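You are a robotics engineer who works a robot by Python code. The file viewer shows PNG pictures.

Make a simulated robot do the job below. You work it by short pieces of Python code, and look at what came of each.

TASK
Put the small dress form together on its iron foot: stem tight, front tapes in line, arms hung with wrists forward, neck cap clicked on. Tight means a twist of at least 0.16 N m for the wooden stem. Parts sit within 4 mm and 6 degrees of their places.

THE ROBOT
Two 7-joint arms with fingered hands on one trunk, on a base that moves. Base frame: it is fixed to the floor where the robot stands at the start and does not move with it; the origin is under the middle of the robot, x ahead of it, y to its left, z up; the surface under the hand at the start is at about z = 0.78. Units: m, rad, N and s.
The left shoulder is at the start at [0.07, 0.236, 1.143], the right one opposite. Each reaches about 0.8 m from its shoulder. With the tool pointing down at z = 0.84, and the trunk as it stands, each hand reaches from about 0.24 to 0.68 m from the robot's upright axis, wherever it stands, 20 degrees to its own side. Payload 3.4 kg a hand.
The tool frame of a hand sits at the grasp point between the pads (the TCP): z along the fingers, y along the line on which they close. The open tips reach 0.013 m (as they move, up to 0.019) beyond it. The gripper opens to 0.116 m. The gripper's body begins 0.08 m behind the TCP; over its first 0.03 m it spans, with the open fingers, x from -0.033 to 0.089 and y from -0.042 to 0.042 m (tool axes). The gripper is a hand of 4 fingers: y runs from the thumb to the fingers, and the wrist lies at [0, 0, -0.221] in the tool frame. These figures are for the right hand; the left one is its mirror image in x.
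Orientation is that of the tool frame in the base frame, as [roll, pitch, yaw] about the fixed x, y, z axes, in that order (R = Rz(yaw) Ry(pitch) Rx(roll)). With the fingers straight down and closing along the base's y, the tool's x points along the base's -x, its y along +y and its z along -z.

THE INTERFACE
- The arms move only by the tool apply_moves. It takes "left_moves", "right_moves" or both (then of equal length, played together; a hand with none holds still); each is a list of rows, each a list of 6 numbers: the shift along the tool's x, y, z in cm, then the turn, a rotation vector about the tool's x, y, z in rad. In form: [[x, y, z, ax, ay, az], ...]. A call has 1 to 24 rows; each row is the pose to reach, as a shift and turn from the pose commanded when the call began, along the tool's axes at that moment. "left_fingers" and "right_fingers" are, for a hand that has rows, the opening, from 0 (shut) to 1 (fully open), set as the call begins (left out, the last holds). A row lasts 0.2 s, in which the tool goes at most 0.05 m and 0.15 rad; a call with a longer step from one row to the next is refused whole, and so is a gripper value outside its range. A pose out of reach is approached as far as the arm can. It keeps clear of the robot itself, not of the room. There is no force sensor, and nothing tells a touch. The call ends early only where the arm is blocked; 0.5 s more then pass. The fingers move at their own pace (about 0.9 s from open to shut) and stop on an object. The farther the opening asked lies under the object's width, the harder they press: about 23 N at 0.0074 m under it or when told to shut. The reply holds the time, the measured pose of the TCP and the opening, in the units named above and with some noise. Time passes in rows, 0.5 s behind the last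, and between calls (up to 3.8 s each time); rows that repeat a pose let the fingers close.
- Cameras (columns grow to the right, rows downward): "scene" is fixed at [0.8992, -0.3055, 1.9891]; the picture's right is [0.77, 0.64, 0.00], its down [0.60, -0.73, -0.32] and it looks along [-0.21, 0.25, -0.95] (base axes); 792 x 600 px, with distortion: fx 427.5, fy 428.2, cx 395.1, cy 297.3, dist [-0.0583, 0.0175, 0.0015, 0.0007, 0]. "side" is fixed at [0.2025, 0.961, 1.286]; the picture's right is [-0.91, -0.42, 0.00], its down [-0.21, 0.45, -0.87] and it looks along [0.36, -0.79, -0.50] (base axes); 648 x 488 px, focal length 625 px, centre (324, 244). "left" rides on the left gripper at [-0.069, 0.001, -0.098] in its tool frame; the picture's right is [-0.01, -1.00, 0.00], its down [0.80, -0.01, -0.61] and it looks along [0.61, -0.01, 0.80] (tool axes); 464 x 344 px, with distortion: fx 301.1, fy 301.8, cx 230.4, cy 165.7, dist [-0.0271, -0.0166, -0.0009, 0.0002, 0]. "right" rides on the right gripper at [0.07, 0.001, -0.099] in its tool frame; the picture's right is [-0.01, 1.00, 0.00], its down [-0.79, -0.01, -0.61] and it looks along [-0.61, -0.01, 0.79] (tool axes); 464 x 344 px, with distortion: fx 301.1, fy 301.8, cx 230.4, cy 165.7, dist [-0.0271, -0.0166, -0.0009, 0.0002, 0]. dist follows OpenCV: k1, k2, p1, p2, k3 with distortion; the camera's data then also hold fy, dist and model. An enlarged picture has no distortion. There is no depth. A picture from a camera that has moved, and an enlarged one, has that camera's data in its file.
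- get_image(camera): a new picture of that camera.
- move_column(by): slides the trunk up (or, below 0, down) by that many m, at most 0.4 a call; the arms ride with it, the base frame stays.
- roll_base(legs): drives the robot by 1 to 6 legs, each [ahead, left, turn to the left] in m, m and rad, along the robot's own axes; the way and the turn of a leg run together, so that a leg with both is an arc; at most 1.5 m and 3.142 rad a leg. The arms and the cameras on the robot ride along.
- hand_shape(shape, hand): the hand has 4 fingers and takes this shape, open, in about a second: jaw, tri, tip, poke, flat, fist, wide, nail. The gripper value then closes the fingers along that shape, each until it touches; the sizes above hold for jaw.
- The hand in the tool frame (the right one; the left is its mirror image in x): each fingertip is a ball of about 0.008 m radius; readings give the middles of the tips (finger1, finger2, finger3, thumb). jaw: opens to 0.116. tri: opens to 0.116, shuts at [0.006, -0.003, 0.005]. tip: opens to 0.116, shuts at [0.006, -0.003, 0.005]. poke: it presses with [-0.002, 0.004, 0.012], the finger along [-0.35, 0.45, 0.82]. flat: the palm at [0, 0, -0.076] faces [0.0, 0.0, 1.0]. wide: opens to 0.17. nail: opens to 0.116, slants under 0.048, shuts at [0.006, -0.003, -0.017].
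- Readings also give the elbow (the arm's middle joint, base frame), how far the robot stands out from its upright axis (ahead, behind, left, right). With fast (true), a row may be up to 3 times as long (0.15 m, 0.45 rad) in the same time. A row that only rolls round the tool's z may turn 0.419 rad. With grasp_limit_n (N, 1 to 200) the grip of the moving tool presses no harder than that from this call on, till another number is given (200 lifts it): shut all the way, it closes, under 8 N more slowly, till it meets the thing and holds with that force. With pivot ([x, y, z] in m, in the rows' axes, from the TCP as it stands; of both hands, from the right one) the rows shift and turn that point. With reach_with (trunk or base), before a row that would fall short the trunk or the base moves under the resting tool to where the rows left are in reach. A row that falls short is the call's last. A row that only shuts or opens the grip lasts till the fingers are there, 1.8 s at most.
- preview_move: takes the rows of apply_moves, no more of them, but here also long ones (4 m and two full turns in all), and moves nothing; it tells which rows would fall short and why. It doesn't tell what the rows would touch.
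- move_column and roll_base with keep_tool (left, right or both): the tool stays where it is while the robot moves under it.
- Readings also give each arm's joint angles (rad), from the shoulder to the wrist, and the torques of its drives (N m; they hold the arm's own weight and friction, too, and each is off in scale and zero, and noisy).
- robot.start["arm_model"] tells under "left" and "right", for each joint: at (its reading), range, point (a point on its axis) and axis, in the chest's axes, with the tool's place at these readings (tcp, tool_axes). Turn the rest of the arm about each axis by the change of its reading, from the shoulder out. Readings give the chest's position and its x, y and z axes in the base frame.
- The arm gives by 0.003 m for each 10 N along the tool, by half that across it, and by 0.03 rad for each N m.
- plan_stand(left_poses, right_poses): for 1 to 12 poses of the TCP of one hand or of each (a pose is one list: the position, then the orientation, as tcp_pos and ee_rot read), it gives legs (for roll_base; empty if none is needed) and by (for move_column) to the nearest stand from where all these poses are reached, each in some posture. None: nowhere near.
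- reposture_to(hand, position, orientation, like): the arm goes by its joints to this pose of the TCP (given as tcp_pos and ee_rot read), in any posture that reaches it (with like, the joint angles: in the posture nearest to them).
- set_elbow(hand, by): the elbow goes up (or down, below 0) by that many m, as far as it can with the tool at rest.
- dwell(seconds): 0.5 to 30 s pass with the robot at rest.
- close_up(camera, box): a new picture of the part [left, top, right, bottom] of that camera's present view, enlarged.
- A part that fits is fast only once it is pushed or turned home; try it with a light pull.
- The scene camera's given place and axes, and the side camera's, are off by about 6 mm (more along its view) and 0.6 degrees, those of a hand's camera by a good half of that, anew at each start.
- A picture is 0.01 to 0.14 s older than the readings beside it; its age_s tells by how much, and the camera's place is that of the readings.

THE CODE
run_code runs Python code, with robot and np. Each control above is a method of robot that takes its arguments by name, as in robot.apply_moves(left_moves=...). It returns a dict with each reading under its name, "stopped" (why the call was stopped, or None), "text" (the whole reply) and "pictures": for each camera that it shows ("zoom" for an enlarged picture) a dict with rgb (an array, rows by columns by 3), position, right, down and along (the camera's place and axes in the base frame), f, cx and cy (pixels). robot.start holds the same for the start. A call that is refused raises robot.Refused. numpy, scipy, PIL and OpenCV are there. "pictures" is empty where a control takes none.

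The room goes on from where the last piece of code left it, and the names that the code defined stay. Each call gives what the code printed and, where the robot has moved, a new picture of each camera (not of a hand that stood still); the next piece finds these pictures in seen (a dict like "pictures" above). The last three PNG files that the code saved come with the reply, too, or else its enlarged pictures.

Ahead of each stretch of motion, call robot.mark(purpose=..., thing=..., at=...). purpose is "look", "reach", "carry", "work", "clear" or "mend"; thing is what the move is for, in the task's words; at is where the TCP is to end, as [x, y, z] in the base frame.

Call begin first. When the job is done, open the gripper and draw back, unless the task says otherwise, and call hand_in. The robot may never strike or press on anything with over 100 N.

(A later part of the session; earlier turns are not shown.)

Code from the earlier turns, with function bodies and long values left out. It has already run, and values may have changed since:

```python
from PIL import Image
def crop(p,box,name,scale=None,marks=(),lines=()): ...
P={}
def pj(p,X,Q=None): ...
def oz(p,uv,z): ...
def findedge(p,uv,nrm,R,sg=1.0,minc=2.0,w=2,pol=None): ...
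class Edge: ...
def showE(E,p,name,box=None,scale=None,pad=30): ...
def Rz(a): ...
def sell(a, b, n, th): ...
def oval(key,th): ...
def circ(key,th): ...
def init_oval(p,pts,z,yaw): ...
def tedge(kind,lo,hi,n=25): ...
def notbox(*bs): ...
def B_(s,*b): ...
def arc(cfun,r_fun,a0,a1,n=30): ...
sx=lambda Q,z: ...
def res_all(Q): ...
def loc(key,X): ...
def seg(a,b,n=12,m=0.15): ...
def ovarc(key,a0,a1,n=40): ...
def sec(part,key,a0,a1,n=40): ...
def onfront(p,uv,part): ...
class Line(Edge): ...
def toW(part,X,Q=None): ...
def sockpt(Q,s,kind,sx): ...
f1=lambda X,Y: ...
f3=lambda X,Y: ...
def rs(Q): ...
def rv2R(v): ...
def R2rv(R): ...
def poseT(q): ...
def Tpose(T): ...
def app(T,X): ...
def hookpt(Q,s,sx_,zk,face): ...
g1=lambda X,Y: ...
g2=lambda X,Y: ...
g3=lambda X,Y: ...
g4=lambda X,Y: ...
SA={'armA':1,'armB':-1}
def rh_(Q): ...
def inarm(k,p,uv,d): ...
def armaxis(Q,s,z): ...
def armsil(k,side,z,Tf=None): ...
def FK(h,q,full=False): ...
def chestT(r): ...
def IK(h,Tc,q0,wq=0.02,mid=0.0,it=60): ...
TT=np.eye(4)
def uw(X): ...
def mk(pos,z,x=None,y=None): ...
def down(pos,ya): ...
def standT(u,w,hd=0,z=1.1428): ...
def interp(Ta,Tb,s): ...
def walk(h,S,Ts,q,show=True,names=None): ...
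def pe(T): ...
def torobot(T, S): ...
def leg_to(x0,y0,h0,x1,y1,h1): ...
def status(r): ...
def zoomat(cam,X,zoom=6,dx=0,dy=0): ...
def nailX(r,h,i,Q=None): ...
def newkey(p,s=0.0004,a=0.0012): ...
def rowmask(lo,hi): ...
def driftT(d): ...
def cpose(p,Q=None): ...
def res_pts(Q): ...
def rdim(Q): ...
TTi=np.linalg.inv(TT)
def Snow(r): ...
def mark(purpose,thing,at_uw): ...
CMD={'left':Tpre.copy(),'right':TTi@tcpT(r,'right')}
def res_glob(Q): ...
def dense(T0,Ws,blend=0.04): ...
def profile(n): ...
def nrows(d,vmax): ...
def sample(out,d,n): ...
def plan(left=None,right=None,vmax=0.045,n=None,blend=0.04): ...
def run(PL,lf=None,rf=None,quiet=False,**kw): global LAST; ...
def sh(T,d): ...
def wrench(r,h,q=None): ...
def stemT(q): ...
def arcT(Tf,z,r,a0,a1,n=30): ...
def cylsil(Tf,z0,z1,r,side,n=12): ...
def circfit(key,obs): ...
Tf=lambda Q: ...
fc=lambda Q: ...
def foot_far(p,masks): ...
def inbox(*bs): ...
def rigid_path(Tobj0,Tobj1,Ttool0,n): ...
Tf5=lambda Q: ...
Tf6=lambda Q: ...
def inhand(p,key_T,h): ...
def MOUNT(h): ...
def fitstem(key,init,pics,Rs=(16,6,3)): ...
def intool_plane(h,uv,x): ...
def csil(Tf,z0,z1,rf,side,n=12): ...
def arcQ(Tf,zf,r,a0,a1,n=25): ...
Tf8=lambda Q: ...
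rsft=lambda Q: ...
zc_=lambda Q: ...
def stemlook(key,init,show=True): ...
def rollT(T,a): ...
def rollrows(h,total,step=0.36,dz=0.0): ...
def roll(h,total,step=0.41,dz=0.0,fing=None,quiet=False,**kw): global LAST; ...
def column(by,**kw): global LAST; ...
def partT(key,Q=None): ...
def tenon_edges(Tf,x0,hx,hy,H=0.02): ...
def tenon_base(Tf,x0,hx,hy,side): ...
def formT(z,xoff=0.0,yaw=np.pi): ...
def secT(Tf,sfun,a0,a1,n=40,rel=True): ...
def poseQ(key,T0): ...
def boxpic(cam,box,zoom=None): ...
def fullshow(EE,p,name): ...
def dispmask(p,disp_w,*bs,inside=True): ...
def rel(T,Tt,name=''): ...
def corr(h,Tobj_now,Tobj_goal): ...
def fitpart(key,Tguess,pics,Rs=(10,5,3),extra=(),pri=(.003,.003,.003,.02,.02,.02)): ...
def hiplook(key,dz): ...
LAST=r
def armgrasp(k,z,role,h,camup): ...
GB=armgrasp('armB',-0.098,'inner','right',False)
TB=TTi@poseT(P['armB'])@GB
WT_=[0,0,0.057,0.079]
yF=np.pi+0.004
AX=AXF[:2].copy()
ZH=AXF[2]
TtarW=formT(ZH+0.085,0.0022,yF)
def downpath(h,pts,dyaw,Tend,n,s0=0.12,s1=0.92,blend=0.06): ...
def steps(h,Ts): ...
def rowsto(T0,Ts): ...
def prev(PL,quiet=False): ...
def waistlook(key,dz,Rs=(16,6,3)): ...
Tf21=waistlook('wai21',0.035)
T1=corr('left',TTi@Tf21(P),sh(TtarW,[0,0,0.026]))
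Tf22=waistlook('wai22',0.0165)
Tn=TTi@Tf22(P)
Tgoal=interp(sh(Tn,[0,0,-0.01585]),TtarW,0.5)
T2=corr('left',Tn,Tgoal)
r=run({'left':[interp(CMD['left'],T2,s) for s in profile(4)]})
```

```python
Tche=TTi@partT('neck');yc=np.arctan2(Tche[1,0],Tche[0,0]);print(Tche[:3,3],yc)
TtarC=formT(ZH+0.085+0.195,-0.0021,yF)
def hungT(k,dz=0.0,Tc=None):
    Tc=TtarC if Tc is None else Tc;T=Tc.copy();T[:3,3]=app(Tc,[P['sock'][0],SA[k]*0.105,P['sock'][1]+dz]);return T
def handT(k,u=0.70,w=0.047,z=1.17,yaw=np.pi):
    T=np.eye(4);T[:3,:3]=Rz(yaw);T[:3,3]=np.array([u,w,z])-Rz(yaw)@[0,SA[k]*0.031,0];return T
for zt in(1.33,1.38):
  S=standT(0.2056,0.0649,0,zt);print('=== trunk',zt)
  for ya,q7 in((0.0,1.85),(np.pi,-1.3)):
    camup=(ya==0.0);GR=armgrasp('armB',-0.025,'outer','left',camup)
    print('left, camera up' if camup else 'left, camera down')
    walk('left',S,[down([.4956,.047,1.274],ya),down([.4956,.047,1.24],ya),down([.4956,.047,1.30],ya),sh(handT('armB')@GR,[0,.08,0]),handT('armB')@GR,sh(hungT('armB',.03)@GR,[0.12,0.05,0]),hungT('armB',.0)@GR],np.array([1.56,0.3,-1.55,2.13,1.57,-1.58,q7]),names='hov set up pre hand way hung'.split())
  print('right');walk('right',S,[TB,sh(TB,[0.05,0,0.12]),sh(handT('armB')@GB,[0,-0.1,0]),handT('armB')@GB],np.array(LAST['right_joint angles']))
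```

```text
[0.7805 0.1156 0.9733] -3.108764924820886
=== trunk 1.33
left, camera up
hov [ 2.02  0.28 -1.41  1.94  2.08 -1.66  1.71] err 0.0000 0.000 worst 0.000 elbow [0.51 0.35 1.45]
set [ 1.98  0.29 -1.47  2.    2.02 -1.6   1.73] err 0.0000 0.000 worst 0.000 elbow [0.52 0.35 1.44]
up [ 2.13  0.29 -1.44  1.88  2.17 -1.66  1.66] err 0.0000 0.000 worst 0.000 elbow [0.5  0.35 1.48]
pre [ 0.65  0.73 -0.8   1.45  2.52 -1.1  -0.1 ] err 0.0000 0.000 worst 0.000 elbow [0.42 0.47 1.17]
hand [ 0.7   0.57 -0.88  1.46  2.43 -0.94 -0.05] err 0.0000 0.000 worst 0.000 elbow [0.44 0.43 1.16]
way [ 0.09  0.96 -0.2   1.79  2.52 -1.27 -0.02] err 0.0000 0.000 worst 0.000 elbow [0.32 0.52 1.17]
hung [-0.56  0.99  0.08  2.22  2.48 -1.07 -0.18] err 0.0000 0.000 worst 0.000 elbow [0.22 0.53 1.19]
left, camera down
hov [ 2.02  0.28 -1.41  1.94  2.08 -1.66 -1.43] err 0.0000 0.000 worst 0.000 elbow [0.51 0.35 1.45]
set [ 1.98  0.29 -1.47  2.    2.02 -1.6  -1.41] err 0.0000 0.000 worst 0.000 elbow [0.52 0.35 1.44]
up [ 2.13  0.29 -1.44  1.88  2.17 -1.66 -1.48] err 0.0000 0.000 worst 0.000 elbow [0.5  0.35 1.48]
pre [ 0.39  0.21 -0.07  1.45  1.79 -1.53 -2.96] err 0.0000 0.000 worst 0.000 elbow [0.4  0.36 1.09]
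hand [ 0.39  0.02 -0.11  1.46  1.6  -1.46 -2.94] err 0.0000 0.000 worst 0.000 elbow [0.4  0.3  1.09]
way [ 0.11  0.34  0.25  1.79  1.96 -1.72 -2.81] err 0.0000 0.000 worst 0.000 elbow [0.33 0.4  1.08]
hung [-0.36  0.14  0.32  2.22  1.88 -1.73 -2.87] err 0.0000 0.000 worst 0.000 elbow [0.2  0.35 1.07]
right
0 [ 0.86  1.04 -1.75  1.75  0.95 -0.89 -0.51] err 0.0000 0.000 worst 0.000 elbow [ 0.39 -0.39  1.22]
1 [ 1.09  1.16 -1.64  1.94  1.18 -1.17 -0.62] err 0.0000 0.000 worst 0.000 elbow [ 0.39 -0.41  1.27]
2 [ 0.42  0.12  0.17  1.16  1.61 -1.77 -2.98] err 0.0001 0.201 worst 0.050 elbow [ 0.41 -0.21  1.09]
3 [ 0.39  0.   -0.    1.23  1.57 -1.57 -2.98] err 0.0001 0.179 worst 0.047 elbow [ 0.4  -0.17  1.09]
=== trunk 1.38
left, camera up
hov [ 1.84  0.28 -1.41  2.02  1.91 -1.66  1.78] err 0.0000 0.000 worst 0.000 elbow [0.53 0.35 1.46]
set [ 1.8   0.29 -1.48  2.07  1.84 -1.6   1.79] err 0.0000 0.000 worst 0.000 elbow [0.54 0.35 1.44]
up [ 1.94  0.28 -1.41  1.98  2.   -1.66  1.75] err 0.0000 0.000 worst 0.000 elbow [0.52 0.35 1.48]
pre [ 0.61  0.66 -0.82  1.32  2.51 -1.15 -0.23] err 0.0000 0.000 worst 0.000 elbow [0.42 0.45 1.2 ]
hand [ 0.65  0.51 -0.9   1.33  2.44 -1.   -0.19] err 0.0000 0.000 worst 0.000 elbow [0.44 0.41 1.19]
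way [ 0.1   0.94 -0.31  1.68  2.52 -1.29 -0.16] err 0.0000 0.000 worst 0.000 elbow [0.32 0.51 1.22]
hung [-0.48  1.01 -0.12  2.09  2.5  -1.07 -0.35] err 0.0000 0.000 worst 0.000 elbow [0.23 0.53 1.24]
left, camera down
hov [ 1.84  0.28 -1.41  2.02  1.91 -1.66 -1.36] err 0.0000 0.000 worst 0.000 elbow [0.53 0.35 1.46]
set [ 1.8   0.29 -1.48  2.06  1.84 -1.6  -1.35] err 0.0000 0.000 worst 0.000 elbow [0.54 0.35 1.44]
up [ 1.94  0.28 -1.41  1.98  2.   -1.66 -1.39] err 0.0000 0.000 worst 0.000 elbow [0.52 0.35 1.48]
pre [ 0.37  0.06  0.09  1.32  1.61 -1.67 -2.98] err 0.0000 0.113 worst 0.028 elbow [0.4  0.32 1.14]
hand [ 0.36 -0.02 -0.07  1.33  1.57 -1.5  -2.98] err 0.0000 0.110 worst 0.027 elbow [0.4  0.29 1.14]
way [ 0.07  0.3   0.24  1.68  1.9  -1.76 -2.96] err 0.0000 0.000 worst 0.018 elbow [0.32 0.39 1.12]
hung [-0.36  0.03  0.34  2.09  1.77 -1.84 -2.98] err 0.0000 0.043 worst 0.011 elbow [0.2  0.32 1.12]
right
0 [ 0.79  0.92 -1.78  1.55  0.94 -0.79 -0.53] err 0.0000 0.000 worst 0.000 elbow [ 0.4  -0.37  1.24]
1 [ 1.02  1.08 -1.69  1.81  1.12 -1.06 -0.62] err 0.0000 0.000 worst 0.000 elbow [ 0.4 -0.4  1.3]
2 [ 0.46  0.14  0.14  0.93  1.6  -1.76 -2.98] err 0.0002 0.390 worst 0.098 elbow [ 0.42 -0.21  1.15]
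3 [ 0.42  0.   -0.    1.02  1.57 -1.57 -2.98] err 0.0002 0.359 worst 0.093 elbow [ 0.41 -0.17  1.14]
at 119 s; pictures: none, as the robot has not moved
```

```python
def handT(k,u=0.735,w=0.047,z=1.07,tilt=0.7):
    """arm pose at the hand-over; (u,w,z) is the giver's grasp point"""
    T=np.eye(4);T[:3,:3]=rv2R([0,tilt,0])@Rz(np.pi);c=armgrasp(k,-0.098,'inner','right',False)[:3,3];T[:3,3]=np.array([u,w,z])-T[:3,:3]@c;return T
for zt in(1.34,):
  S=standT(0.2056,0.0649,0,zt);print('=== trunk',zt)
  for tilt in(0.7,0.9):
    GR=armgrasp('armB',-0.025,'outer','left',True);Hd=handT('armB',tilt=tilt);print('tilt',tilt,'wrist end',app(Hd,[0.04,-0.035,-0.26]),'top',app(Hd,[0,-0.031,0.024]))
    walk('left',S,[down([.4956,.047,1.274],np.pi),down([.4956,.047,1.24],np.pi),down([.4956,.047,1.30],np.pi),interp(down([.62,.2,1.30],np.pi),sh(Hd@GR,[0,.08,0.1]),0.5),sh(Hd@GR,[0,.08,0]),Hd@GR,sh(hungT('armB',.03)@GR,[0.12,0.05,0]),hungT('armB',.0)@GR],np.array([1.56,0.3,-1.55,2.13,1.57,-1.58,-1.3]),names='hov set up mid pre hand way hung'.split())
    print('right');walk('right',S,[TB,sh(TB,[0.05,0,0.12]),sh(Hd@GB,[0,-0.1,0]),Hd@GB],np.array(LAST['right_joint angles']))
```

```text
=== trunk 1.34
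tilt 0.7 wrist end [0.5945 0.0494 0.9765] top [0.8081 0.0454 1.1679]
hov [ 1.99  0.28 -1.41  1.96  2.05 -1.66 -1.41] err 0.0000 0.000 worst 0.000 elbow [0.52 0.35 1.45]
set [ 1.94  0.29 -1.47  2.02  1.98 -1.6  -1.39] err 0.0000 0.000 worst 0.000 elbow [0.52 0.35 1.44]
up [ 2.09  0.29 -1.43  1.91  2.14 -1.66 -1.46] err 0.0000 0.000 worst 0.000 elbow [0.51 0.35 1.48]
mid [ 1.8   1.18 -1.63  2.22  1.46 -0.73 -2.98] err 0.0000 0.007 worst 0.002 elbow [0.4  0.54 1.37]
pre [ 0.7   0.06  0.08  0.89  1.59 -1.65 -2.98] err 0.0015 2.660 worst 0.666 elbow [0.47 0.32 1.15]
hand [ 0.71 -0.04 -0.04  0.88  1.57 -1.51 -2.98] err 0.0015 2.656 worst 0.666 elbow [0.47 0.29 1.15]
way [ 0.16  0.13  0.39  1.8   1.77 -1.89  0.27] err 0.0040 0.107 worst 0.722 elbow [0.34 0.35 1.08]
hung [-0.4   0.22  0.28  2.2   1.92 -1.66  0.21] err 0.0000 0.000 worst 0.000 elbow [0.2  0.37 1.09]
right
0 [ 0.85  1.02 -1.76  1.72  0.94 -0.87 -0.52] err 0.0000 0.000 worst 0.000 elbow [ 0.4  -0.39  1.22]
1 [ 1.07  1.14 -1.65  1.91  1.17 -1.14 -0.62] err 0.0000 0.000 worst 0.000 elbow [ 0.39 -0.41  1.27]
2 [ 0.67  0.51 -0.66  0.9   2.37 -1.45 -2.74] err 0.0000 0.000 worst 0.000 elbow [ 0.44 -0.29  1.16]
3 [ 0.63  0.34 -0.65  0.99  2.23 -1.27 -2.67] err 0.0000 0.000 worst 0.000 elbow [ 0.45 -0.25  1.14]
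tilt 0.9 wrist end [0.5788 0.0494 1.0063] top [0.8261 0.0454 1.1515]
hov [ 1.99  0.28 -1.41  1.96  2.05 -1.66 -1.41] err 0.0000 0.000 worst 0.000 elbow [0.52 0.35 1.45]
set [ 1.94  0.29 -1.47  2.02  1.98 -1.6  -1.39] err 0.0000 0.000 worst 0.000 elbow [0.52 0.35 1.44]
up [ 2.09  0.29 -1.43  1.91  2.14 -1.66 -1.46] err 0.0000 0.000 worst 0.000 elbow [0.51 0.35 1.48]
mid [ 1.67  1.16 -1.49  2.16  1.55 -0.78 -2.98] err 0.0000 0.031 worst 0.008 elbow [0.41 0.54 1.36]
pre [ 0.77  0.07  0.06  0.73  1.58 -1.65 -2.98] err 0.0018 2.540 worst 0.637 elbow [0.48 0.32 1.17]
hand [ 0.78 -0.05 -0.03  0.73  1.57 -1.51 -2.98] err 0.0017 2.536 worst 0.636 elbow [0.49 0.29 1.17]
way [ 0.14  0.09  0.43  1.83  1.73 -1.84  0.02] err 0.0139 0.378 worst 0.717 elbow [0.34 0.34 1.08]
hung [-0.4   0.22  0.28  2.2   1.92 -1.66  0.21] err 0.0000 0.000 worst 0.000 elbow [0.2  0.37 1.09]
right
0 [ 0.85  1.02 -1.76  1.72  0.94 -0.87 -0.52] err 0.0000 0.000 worst 0.000 elbow [ 0.4  -0.39  1.22]
1 [ 1.07  1.14 -1.65  1.91  1.17 -1.14 -0.62] err 0.0000 0.000 worst 0.000 elbow [ 0.39 -0.41  1.27]
2 [ 0.72  0.56 -0.82  0.9   2.51 -1.41 -2.58] err 0.0000 0.000 worst 0.000 elbow [ 0.45 -0.3   1.17]
3 [ 0.71  0.42 -0.87  0.99  2.46 -1.2  -2.55] err 0.0000 0.000 worst 0.000 elbow [ 0.46 -0.26  1.16]
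at 119 s; pictures: none, as the robot has not moved
```

```python
mark("clear","waist part",CMD['left'][:3,3]+[0,0,0.05])
r=run({'left':[CMD['left']]},lf=0.80,quiet=True);print(r['left_width']);assert r['left_width']>0.128
Tgc=down(Tche[:3,3]+[0,0,-0.003],yc)
w1=sh(CMD['left'],[0,0,0.062]);w2=sh(Tgc,[-0.07,-0.015,0.115])
PL=plan(left=[w1,w2,sh(Tgc,[0,0,0.04])],blend=0.04)
print(np.round([T[:3,3] for T in PL['left']],3).tolist())
if prev(PL):
    mark("reach","chest part",Tgc[:3,3])
    r=run(PL);R24=r
    ll24=boxpic('left',[40,0,430,260],3)
    NT_=[0,0,0.027,0.027]
    Tf24,EE=fitpart('che24',Tche,[(ll24,[(Edge,NT_,0,360,None)])],pri=(.0003,.0003,.0003,.001,.001,.002))
    print(inhand(ll24,Tf24(P),'left'));fullshow(EE,ll24,'a1')
```

```text
NOTE ["left joints allow a turn about the tool's z of: [1.571, -4.363]"]
0.1355
[[0.492, 0.048, 1.055], [0.496, 0.049, 1.089], [0.534, 0.058, 1.099], [0.574, 0.068, 1.096], [0.615, 0.078, 1.093], [0.656, 0.087, 1.089], [0.696, 0.097, 1.083], [0.732, 0.105, 1.062], [0.758, 0.111, 1.034], [0.774, 0.114, 1.017], [0.781, 0.116, 1.01]]
every row is in reach
NOTE ["left joints allow a turn about the tool's z of: [0.524, -5.236]"]
left uwz [0.7815 0.1171 1.01  ] z [-0.003 -0.001 -1.   ] y [-0.999 -0.032  0.003] w 0.1359 q [1.494, 0.162, -1.564, 0.96, 1.511, -1.52, -2.314] tq [14.41, 0.34, 4.83, 0.48, -0.11, 0.01, -0.01]
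right uwz [ 0.5444 -0.2212  0.8852] z [ 0.015  0.005 -1.   ] y [0.084 0.996 0.007] w 0.0783 q [1.073, 1.335, -1.628, 2.194, 1.129, -1.199, -0.539] tq [6.42, 2.94, 4.62, 2.36, 0.09, 0.03, -0.02]
t 123.3 stopped None chest [0.204 0.061 1.273] hd 0.0001
left meas-cmd mm [ 1.   1.5 -0.3] rot [-0.0011  0.0026 -0.001 ]
rms 0.37 n 97
sd [0.0003 0.0003 0.0003 0.001  0.001  0.002 ] [(85, 0.87)]
[[-0.0006  1.     -0.      0.0013]
 [ 1.      0.0006  0.0023 -0.0021]
 [ 0.0023 -0.     -1.      0.0374]
 [ 0.      0.      0.      1.    ]]
at 123 s; pictures: scene, left, side, a1.png
```

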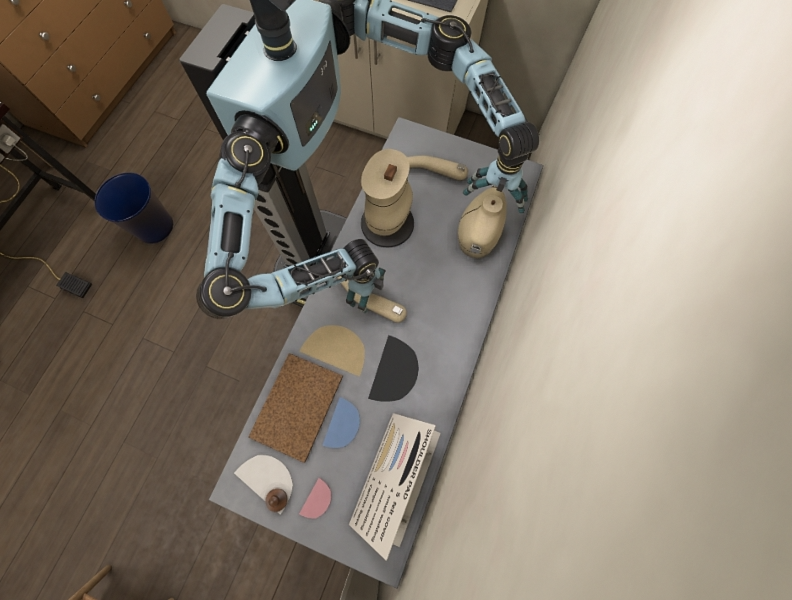

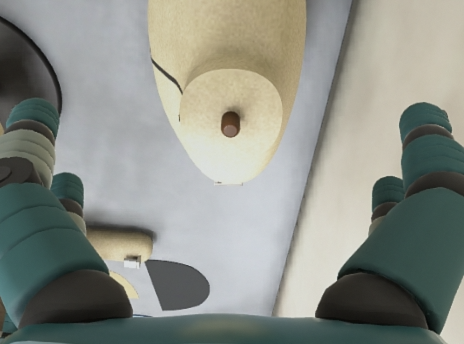

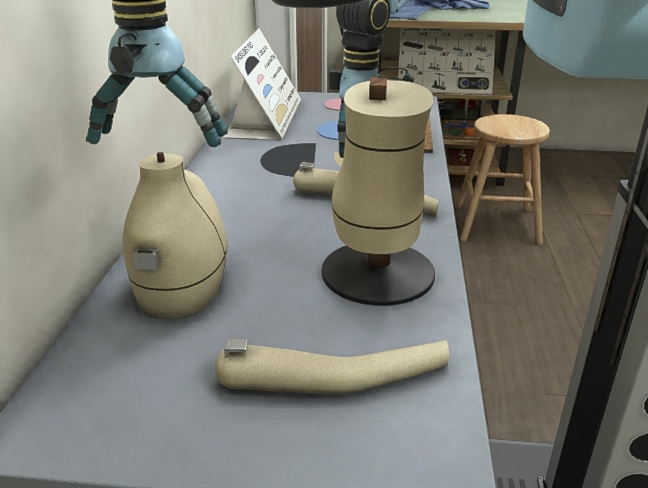

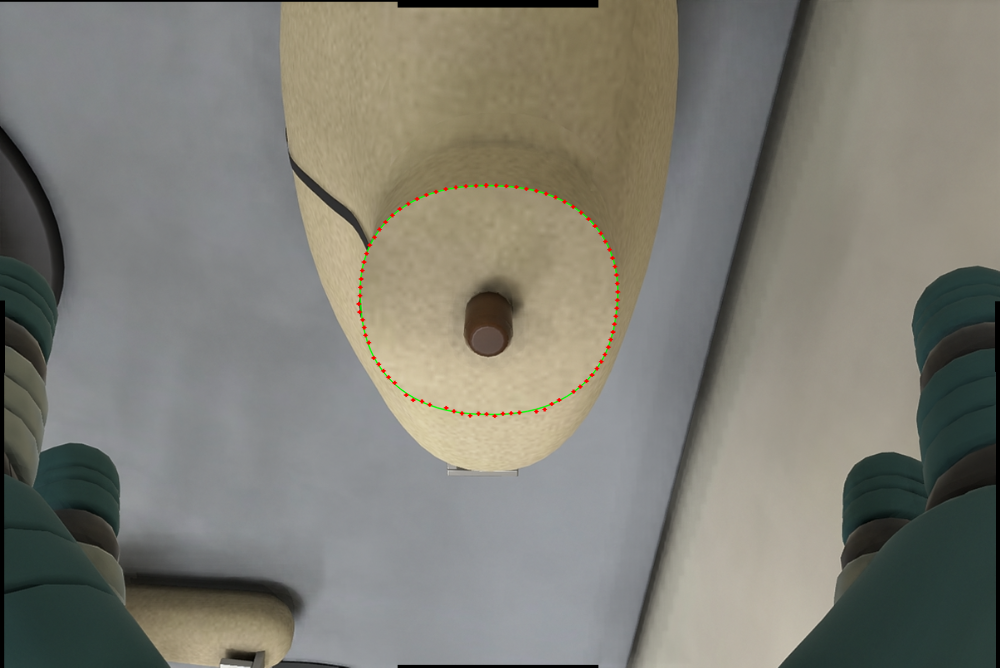

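```python
r=robot.hand_shape(shape="jaw",hand="left");LAST=r
Tl=CMD['left'];d=Tl[:3,:3]@np.array([0.0012,-0.001,0.040])
r=run({'left':[sh(Tl,d*s) for s in profile(4)]},lf=0.68,quiet=True);print(r['left_width'])
r=run({'left':[CMD['left']]},lf=0.2,grasp_limit_n=200);R25=r;print(r['left_fingertips'])
sd25=boxpic('side',[100,110,250,330],4);ll25=boxpic('left',[100,60,370,280],3)
EX=[lambda Tf:Edge(sd25,secT(Tf,P['cheB'],-65,65))]
Tf25,EE=fitpart('che25',Tche,[(ll25,[(Edge,NT_,-35,35,None),(Edge,NT_,150,210,None)]),(sd25,[(Line,P['cheR'],-70,70,None),(Edge,NT_,-30,30,None)])],extra=EX)
rel(Tf25(P),Tche,'chest');print(inhand(ll25,Tf25(P),'left'));fullshow(EE,ll25,'a1');fullshow(EE,sd25,'a2');
```

```text
NOTE ["left joints allow a turn about the tool's z of: [0.524, -5.411]"]
0.0774
NOTE ["left joints allow a turn about the tool's z of: [0.524, -5.411]"]
left uwz [0.7809 0.1144 0.9709] z [-0.001  0.001 -1.   ] y [-0.999 -0.032  0.001] w 0.0419 q [1.424, 0.134, -1.581, 0.911, 1.471, -1.456, -2.33] tq [14.24, -1.23, 4.8, 0.46, 0.22, -0.21, -0.04]
right uwz [ 0.5447 -0.2212  0.8851] z [ 0.012  0.006 -1.   ] y [0.081 0.997 0.007] w 0.0783 q [1.073, 1.335, -1.628, 2.194, 1.131, -1.199, -0.539] tq [6.47, 3.59, 4.53, 2.66, 0.06, 0.03, 0.01]
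t 127.0 stopped None chest [0.205 0.061 1.273] hd 0.0001
left meas-cmd mm [-0.7  0.   0.6] rot [ 0.001   0.0006 -0.001 ]
[[-0.0187, 0.0289, 0.0055], [0.0192, 0.0272, 0.0054], [0.0189, -0.0278, 0.0045], [-0.0192, -0.029, 0.0036]]
rms 0.43 n 119
sd [0.0006 0.0006 0.0005 0.0027 0.0026 0.0101] [(1, 0.15), (17, 1.69), (32, 0.63), (17, 0.51), (40, 0.46)]
chest offset mm [-0.66 -0.2  -0.1 ] rot [ 0.0005 -0.0048  0.0035]
[[ 0.0034  1.     -0.0003  0.0008]
 [ 1.     -0.0034  0.0054 -0.0013]
 [ 0.0054 -0.0003 -1.     -0.0031]
 [ 0.      0.      0.      1.    ]]
at 127 s; pictures: scene, left, side, a1.png, a2.png
```

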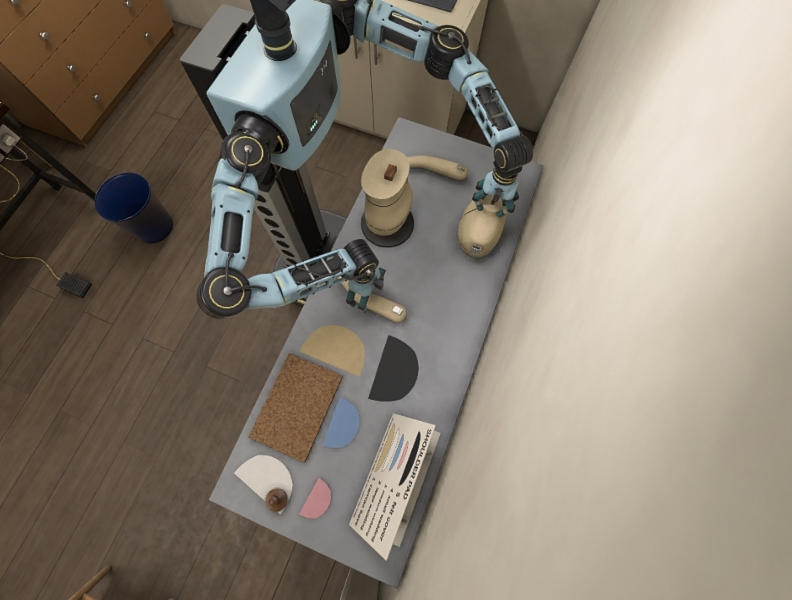

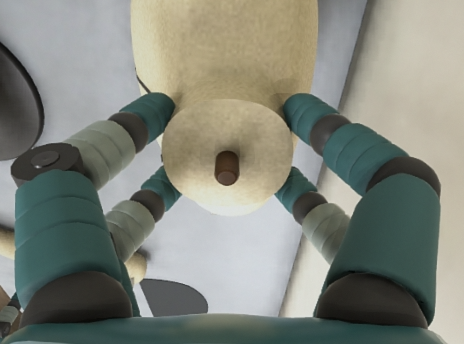

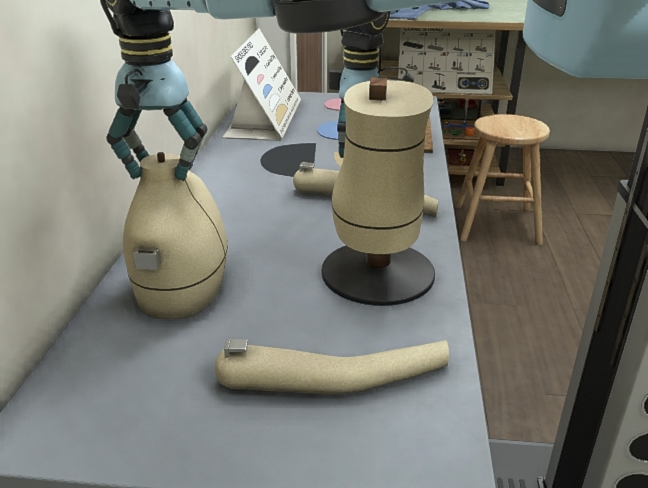

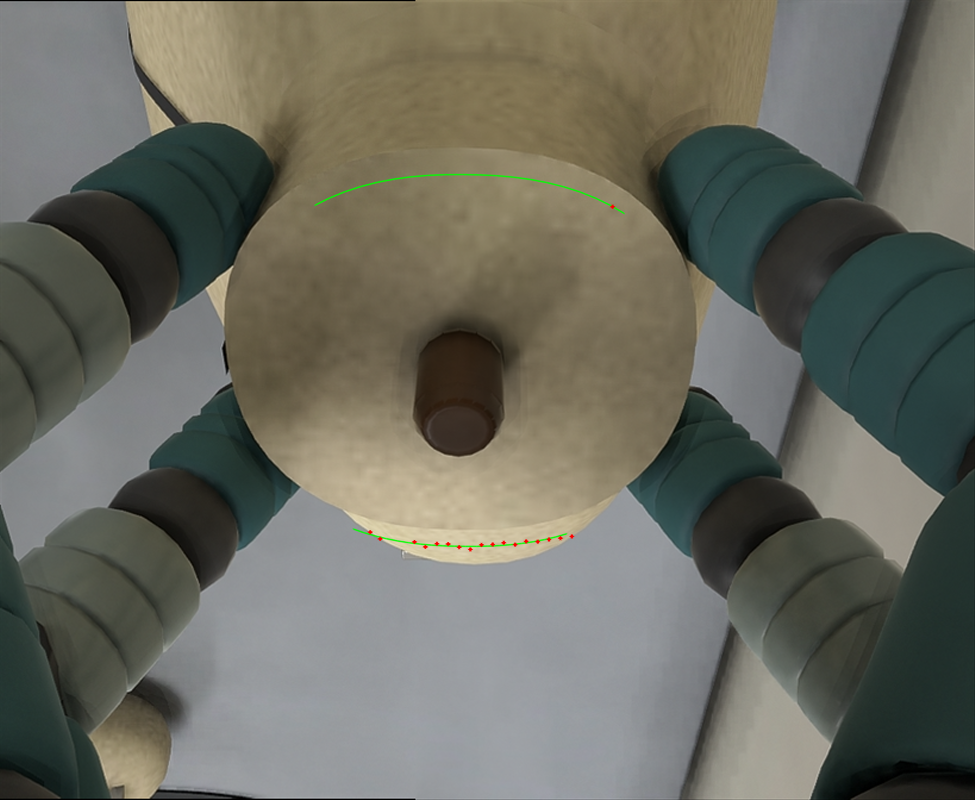

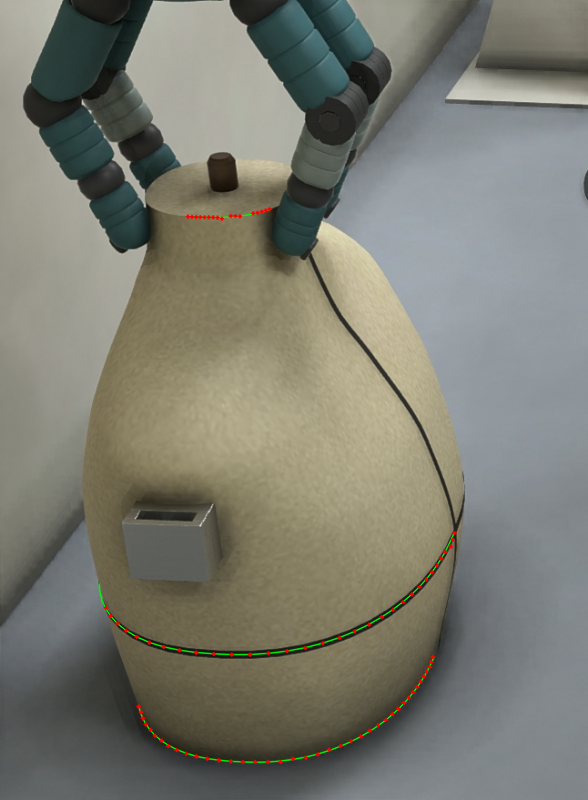

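```python
sdx=boxpic('side',[325,60,455,230],5);scx=boxpic('scene',[320,135,452,235])
TfWF,EE=fitpart('waiF',TtarW,[(sdx,[(Edge,WT_,-115,115,None),(Line,P['waiR'],-75,75,None)]),(scx,[(Edge,WT_,0,360,None),(Line,P['waiR'],-70,70,None)])])
rel(TfWF(P),TtarW,'waist');fullshow(EE,scx,'a1')
WF=TTi@TfWF(P);yF=np.arctan2(WF[1,0],WF[0,0])%(2*np.pi);print(yF)
TtarC=np.eye(4);TtarC[:3,:3]=Rz(yF);TtarC[:3,3]=app(WF,[-0.0043,0,0])+[0,0,0.195];print(TtarC[:3,3],AX)
Gc=np.linalg.inv(TTi@Tf25(P))@CMD['left']
ThovC=sh(TtarC,[0,0,0.034])@Gc
Tl=CMD['left']
way=[sh(Tl,[-0.02,0,0.2]),interp(Tl,ThovC,0.5),sh(ThovC,[0,0,0.012]),ThovC];way[1][:3,3]=[0.68,0.10,ThovC[2,3]+0.012]
PL=plan(left=way,vmax=0.04,blend=0.07);print(np.round([T[:3,3] for T in PL['left']],3).tolist());print(prev(PL))
```

```text
rms 0.23 n 217
sd [0.0001 0.0001 0.0001 0.002  0.0017 0.0033] [(57, 0.29), (33, 0.46), (88, 0.28), (33, 0.45)]
waist offset mm [0.33 0.08 0.19] rot [-0.0023 -0.0005 -0.0084]
3.137231025795127
[0.4957 0.0472 1.2428] [0.4932 0.0471]
[[0.78, 0.114, 0.984], [0.777, 0.114, 1.015], [0.773, 0.114, 1.053], [0.769, 0.114, 1.091], [0.764, 0.114, 1.129], [0.754, 0.113, 1.165], [0.738, 0.11, 1.2], [0.718, 0.107, 1.232], [0.692, 0.101, 1.259], [0.66, 0.093, 1.278], [0.624, 0.083, 1.285], [0.587, 0.073, 1.286], [0.551, 0.062, 1.286], [0.517, 0.052, 1.286], [0.498, 0.046, 1.282], [0.497, 0.046, 1.274]]
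every row is in reach
True
at 127 s; pictures: scene, side, a1.png
```

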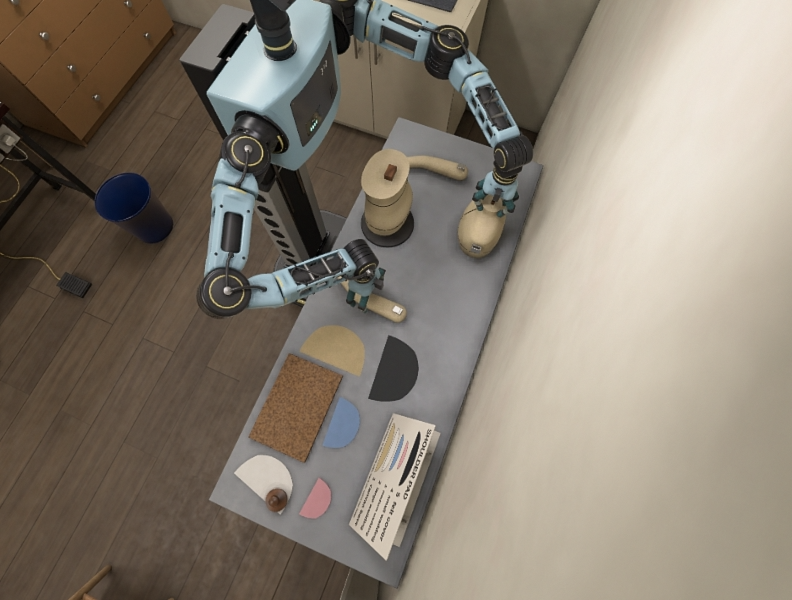

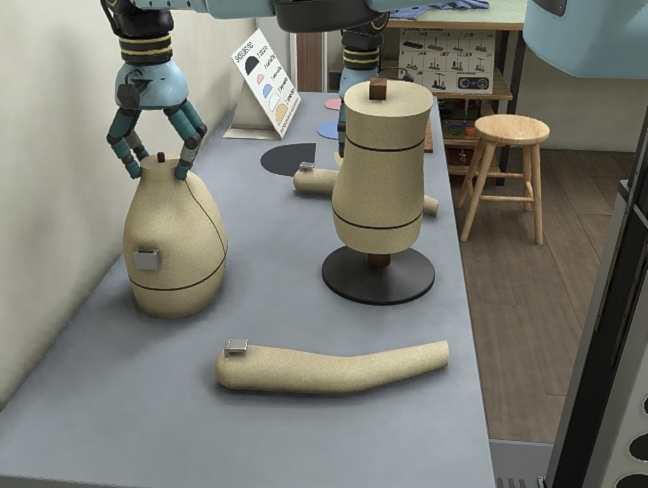

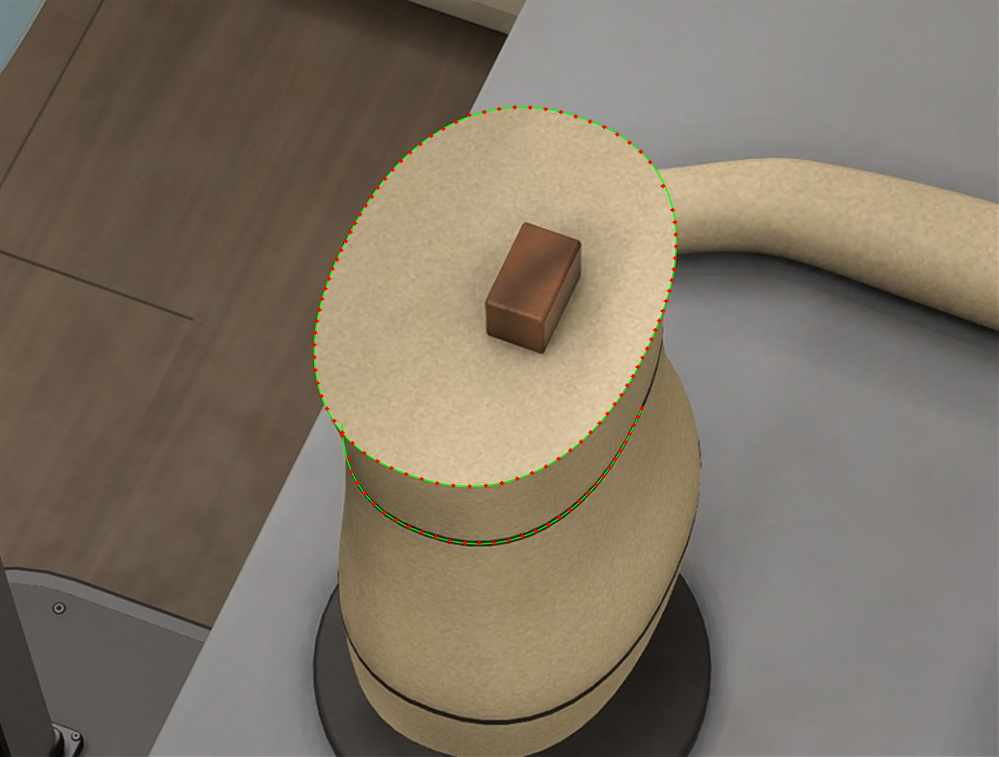

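```python
mark("carry","chest part",ThovC[:3,3]-[0,0,0.034])
r=column(0.065);assert r['left_width']>0.039 and not r['stopped']
Tl=CMD['left']
way=[sh(Tl,[-0.02,0,0.135]),interp(Tl,ThovC,0.5),sh(ThovC,[0,0,0.012]),ThovC];way[1][:3,3]=[0.68,0.10,ThovC[2,3]+0.012]
PL=plan(left=way,vmax=0.04,blend=0.07)
sdq=boxpic('side',[80,60,280,300]);Tq=TT@sh(TTi@Tf25(P),[0,0,0.065])
uvq=pj(sdq,secT(lambda Q:Tq,P['cheR'],-60,60)(P,sdq));Lq=Line(sdq,secT(lambda Q:Tq,P['cheR'],-60,60));Lq.meas(10);print('ring found',Lq.ok.sum(),np.round(np.median(Lq.res(P)*1.5),1))
if Lq.ok.sum()>20 and prev(PL):
    r=run(PL);R26=r
```

```text
left meas-cmd mm [-1.2 -1.3 -0.1] rot [-0.001   0.0006 -0.001 ]
right meas-cmd mm [-0.8 -3.   2.4] rot [0.0012 0.0034 0.0011]
left uwz [0.7803 0.1131 1.0352] z [-0.001 -0.001 -1.   ] y [-0.999 -0.032  0.001] w 0.0419 q [1.433, 0.134, -1.606, 0.909, 1.494, -1.442, -2.33] tq [17.06, 0.04, 5.83, 0.56, 0.0, -0.17, -0.01]
right uwz [ 0.5452 -0.222   0.9507] z [ 0.012  0.006 -1.   ] y [0.081 0.997 0.007] w 0.0783 q [1.056, 1.332, -1.613, 2.19, 1.126, -1.199, -0.539] tq [6.91, 3.84, 4.67, 2.87, 0.12, -0.06, -0.01]
t 128.4 stopped None chest [0.206 0.059 1.336] hd 0.0001
ring found 38 0.9
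every row is in reach
NOTE ["left joints allow a turn about the tool's z of: [1.571, -5.061]"]
left uwz [0.4959 0.0451 1.2752] z [-0.007 -0.005 -1.   ] y [-1.     0.004  0.007] w 0.0422 q [1.97, 0.278, -1.381, 1.957, 2.046, -1.684, -1.405] tq [9.56, 1.18, 6.54, -3.09, -0.01, -0.05, -0.03]
right uwz [ 0.5448 -0.221   0.9495] z [ 0.012  0.006 -1.   ] y [0.081 0.997 0.007] w 0.0783 q [1.068, 1.33, -1.627, 2.187, 1.127, -1.196, -0.539] tq [6.17, 3.84, 4.45, 2.74, 0.08, 0.09, -0.03]
t 131.9 stopped None chest [0.204 0.061 1.338] hd 0.0001
left meas-cmd mm [-1.4 -1.   1.3] rot [-0.0047  0.0019  0.0037]
at 132 s; pictures: scene, right, left, side, 476_zoom.png
```

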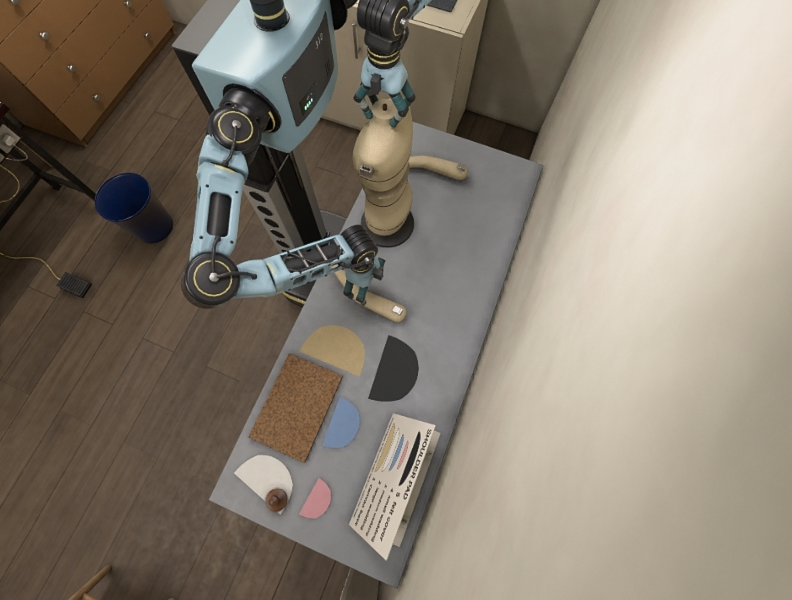

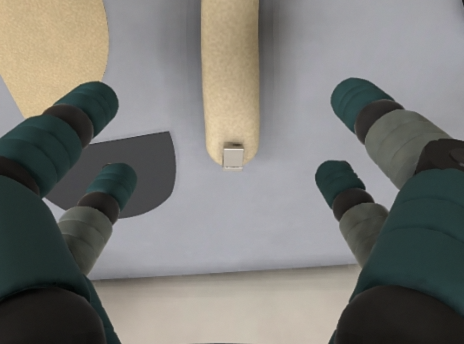

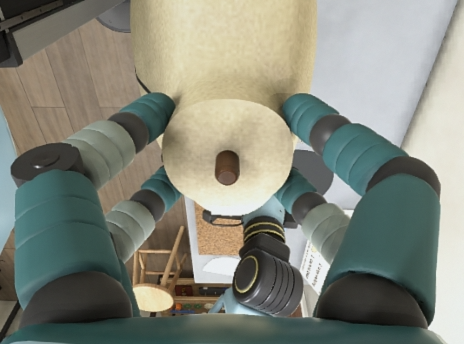

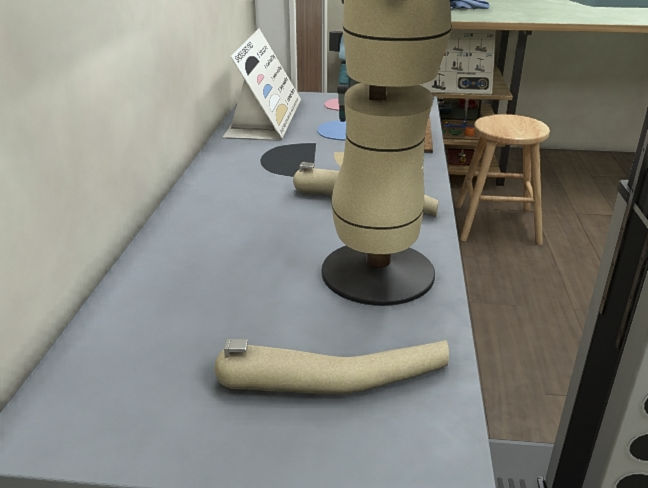

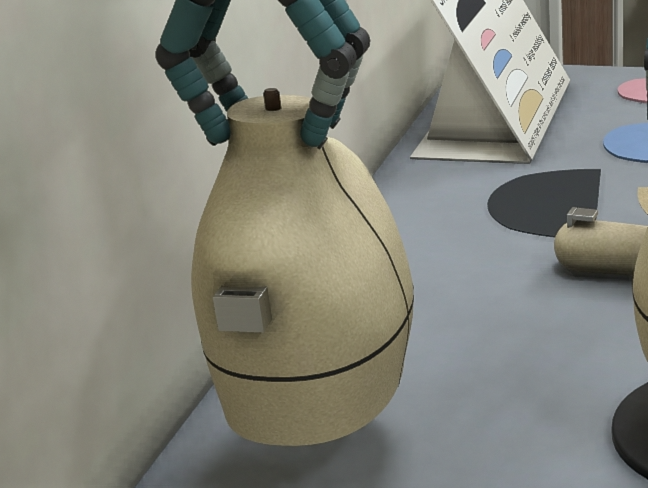

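```python
p1=boxpic('side',[325,0,465,130]);p2=boxpic('scene',[335,95,445,200])
Image.fromarray(p1['rgb']).save('p1.png');Image.fromarray(p2['rgb']).save('p2.png');print(p1['rgb'].shape,p2['rgb'].shape)
```

```text
(488, 648, 3) (600, 792, 3)
at 132 s; pictures: p1.png, p2.png
```

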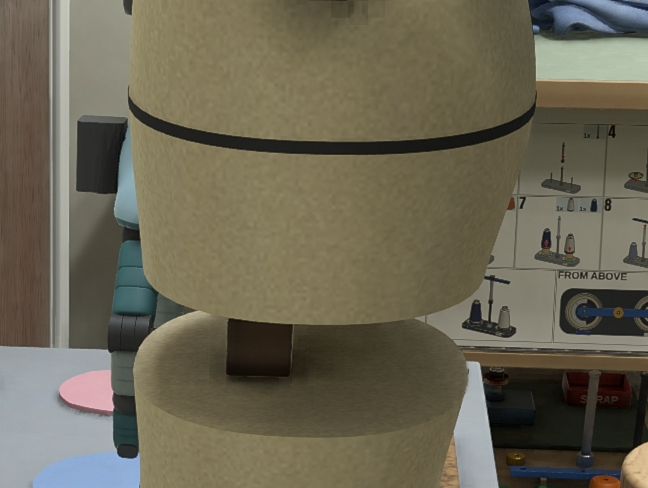

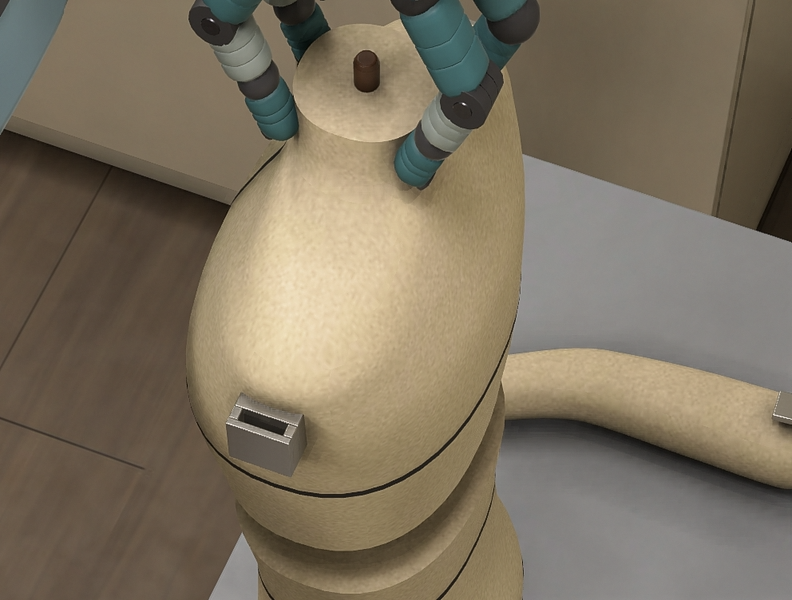

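```python
Tg=sh(TtarC,[0,0,0.034])
Tf,EE=fitpart('che26',Tg,[(p1,[(Line,P['cheR'],-75,75,None),(Edge,P['cheB'],-70,70,None)]),(p2,[(Edge,NT_,-120,40,notbox([395,0,560,200])),(Edge,NT_,150,230,notbox([395,0,560,200])),(Line,P['cheR'],-70,75,None),(Edge,P['cheB'],-55,55,None)])],Rs=(14,7,4))
rel(Tf(P),TtarC)
fullshow(EE,p1,'p1')
T=Tf(P)
mk_=[pj(p2,app(T,np.array([sockpt(P,1,k,s_) for k in('ot','ob','si','so') for s_ in(-1,1)])))]
Es=[e for e in EE if e.p is p2]
crop(p2,[150,0,600,600],'p2',marks=mk_+[(e.m[e.ok],(0,0,255)) for e in Es],lines=[pj(p2,e.fn(P,p2)) for e in Es]);
crop(p2,[215,380,325,490],'p3',marks=mk_);
```

```text
rms 0.33 n 187
sd [0.0001 0.0001 0.0001 0.0012 0.0011 0.0039] [(36, 0.37), (35, 0.46), (34, 0.63), (18, 0.94), (32, 0.23), (26, 0.19)]
 offset mm [-1.63 -0.73 35.48] rot [-0.0045  0.0033  0.0009]
at 132 s; pictures: p1.png, p2.png, p3.png
```

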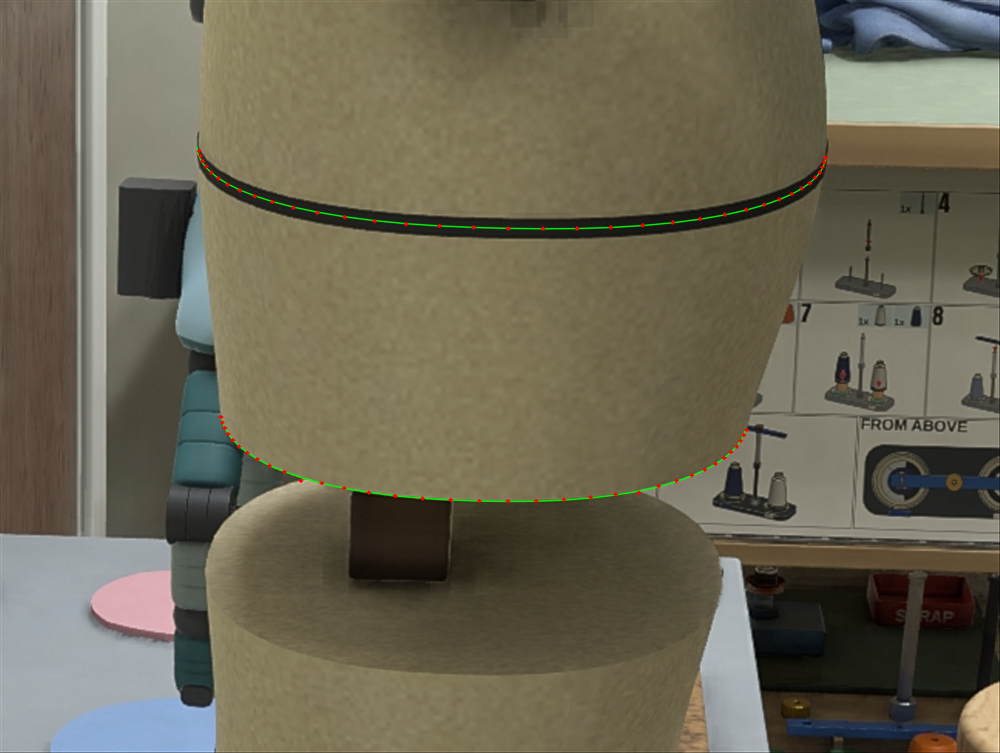

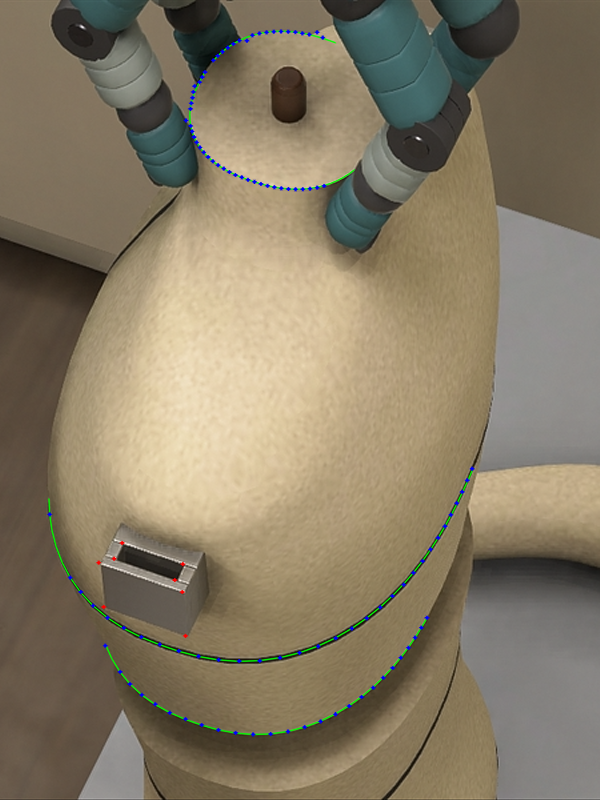

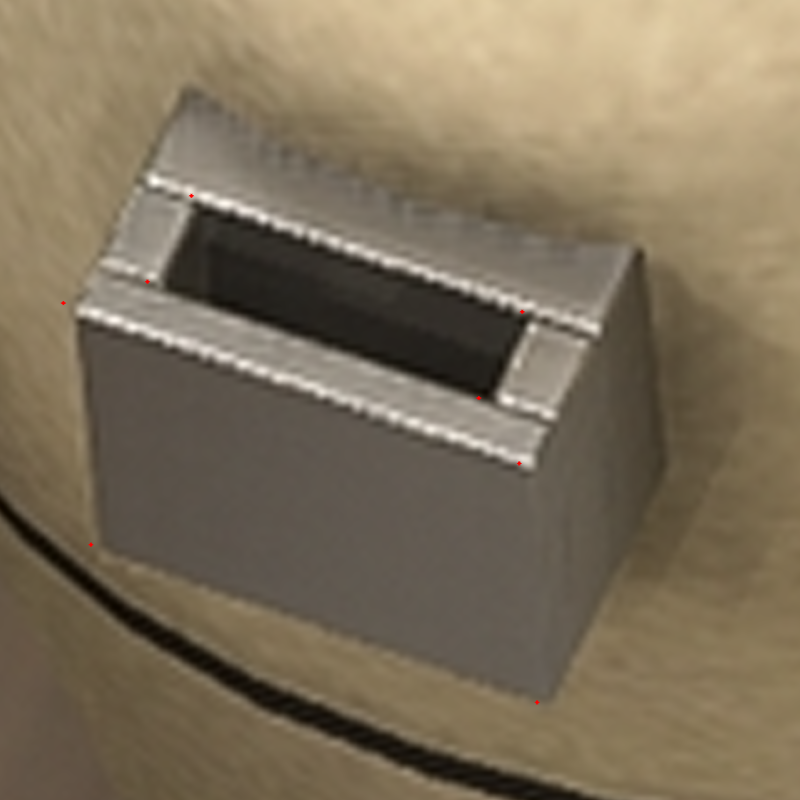

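```python
def halfcorr(h,Tnow,Tgoal,pt,f=0.5):
    """command that puts the point pt (thing's frame) on its goal, with a share f of the turn"""
    a=R2rv(Tgoal[:3,:3]@Tnow[:3,:3].T);G=Tnow.copy();G[:3,:3]=rv2R(f*a)@Tnow[:3,:3];G[:3,3]=app(Tgoal,pt)-G[:3,:3]@pt
    return corr(h,Tnow,G)
MORT=np.array([-0.010,0,-0.195])
Tn=TTi@Tf(P)
print('mortise off',1000*(app(Tn,MORT)-app(TtarC,MORT)))
Tc=halfcorr('left',Tn,sh(TtarC,[0,0,0.0245]),MORT)
print(1000*(Tc[:3,3]-CMD['left'][:3,3]))
mark("carry","chest part",sh(Tc,[0,0,-0.0245])[:3,3])
r=run({'left':[interp(CMD['left'],Tc,s) for s in (0.6,1.0)]})
def chefit(key,dz):
    global p1,p2
    p1=boxpic('side',[325,0,465,130]);p2=boxpic('scene',[335,95,445,200])
    Tf,EE=fitpart(key,sh(TtarC,[0,0,dz]),[(p1,[(Line,P['cheR'],-75,75,None),(Edge,P['cheB'],-70,70,None)]),(p2,[(Edge,NT_,-120,40,notbox([395,0,560,220])),(Edge,NT_,170,230,notbox([385,0,560,200])),(Line,P['cheR'],-70,75,None),(Edge,P['cheB'],-55,55,None)])],Rs=(12,6,4))
    rel(Tf(P),TtarC);Tn=TTi@Tf(P);print('mortise off',np.round(1000*(app(Tn,MORT)-app(TtarC,MORT)),2))
    fullshow(EE,p1,'p1');T=Tf(P)
    mk_=[pj(p2,app(T,np.array([sockpt(P,1,k,s_) for k in('ot','ob','si','so') for s_ in(-1,1)])))]
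    Es=[e for e in EE if e.p is p2]
    crop(p2,[150,0,600,600],'p2',marks=mk_+[(e.m[e.ok],(0,0,255)) for e in Es],lines=[pj(p2,e.fn(P,p2)) for e in Es])
    return Tn
Tn=chefit('che27',0.0245)
```

```text
mortise off [-2.275  -1.5908 35.4538]
[  1.9586   1.1666 -10.9633]
NOTE ["left joints allow a turn about the tool's z of: [1.571, -5.061]"]
left uwz [0.4979 0.0463 1.2634] z [-0.007 -0.005 -1.   ] y [-1.     0.006  0.007] w 0.0422 q [1.95, 0.291, -1.398, 1.979, 2.019, -1.669, -1.407] tq [9.94, 1.91, 6.64, -2.7, -0.02, -0.1, -0.03]
right uwz [ 0.5447 -0.2212  0.9494] z [ 0.012  0.006 -1.   ] y [0.081 0.997 0.007] w 0.0783 q [1.068, 1.33, -1.627, 2.187, 1.127, -1.196, -0.539] tq [6.7, 3.57, 4.58, 2.63, 0.07, 0.0, 0.02]
t 133.0 stopped None chest [0.203 0.061 1.338] hd 0.0001
left meas-cmd mm [-1.3 -1.   0.5] rot [-0.0069  0.0035  0.0022]
rms 0.22 n 180
sd [0.0001 0.0001 0.0001 0.0012 0.0011 0.004 ] [(31, 0.21), (35, 0.25), (32, 0.46), (19, 0.53), (30, 0.24), (27, 0.18)]
 offset mm [ 0.6   1.53 23.71] rot [-0.0036  0.0042  0.0005]
mortise off [-0.22  0.84 23.67]
at 133 s; pictures: scene, left, side, p1.png, p2.png
```

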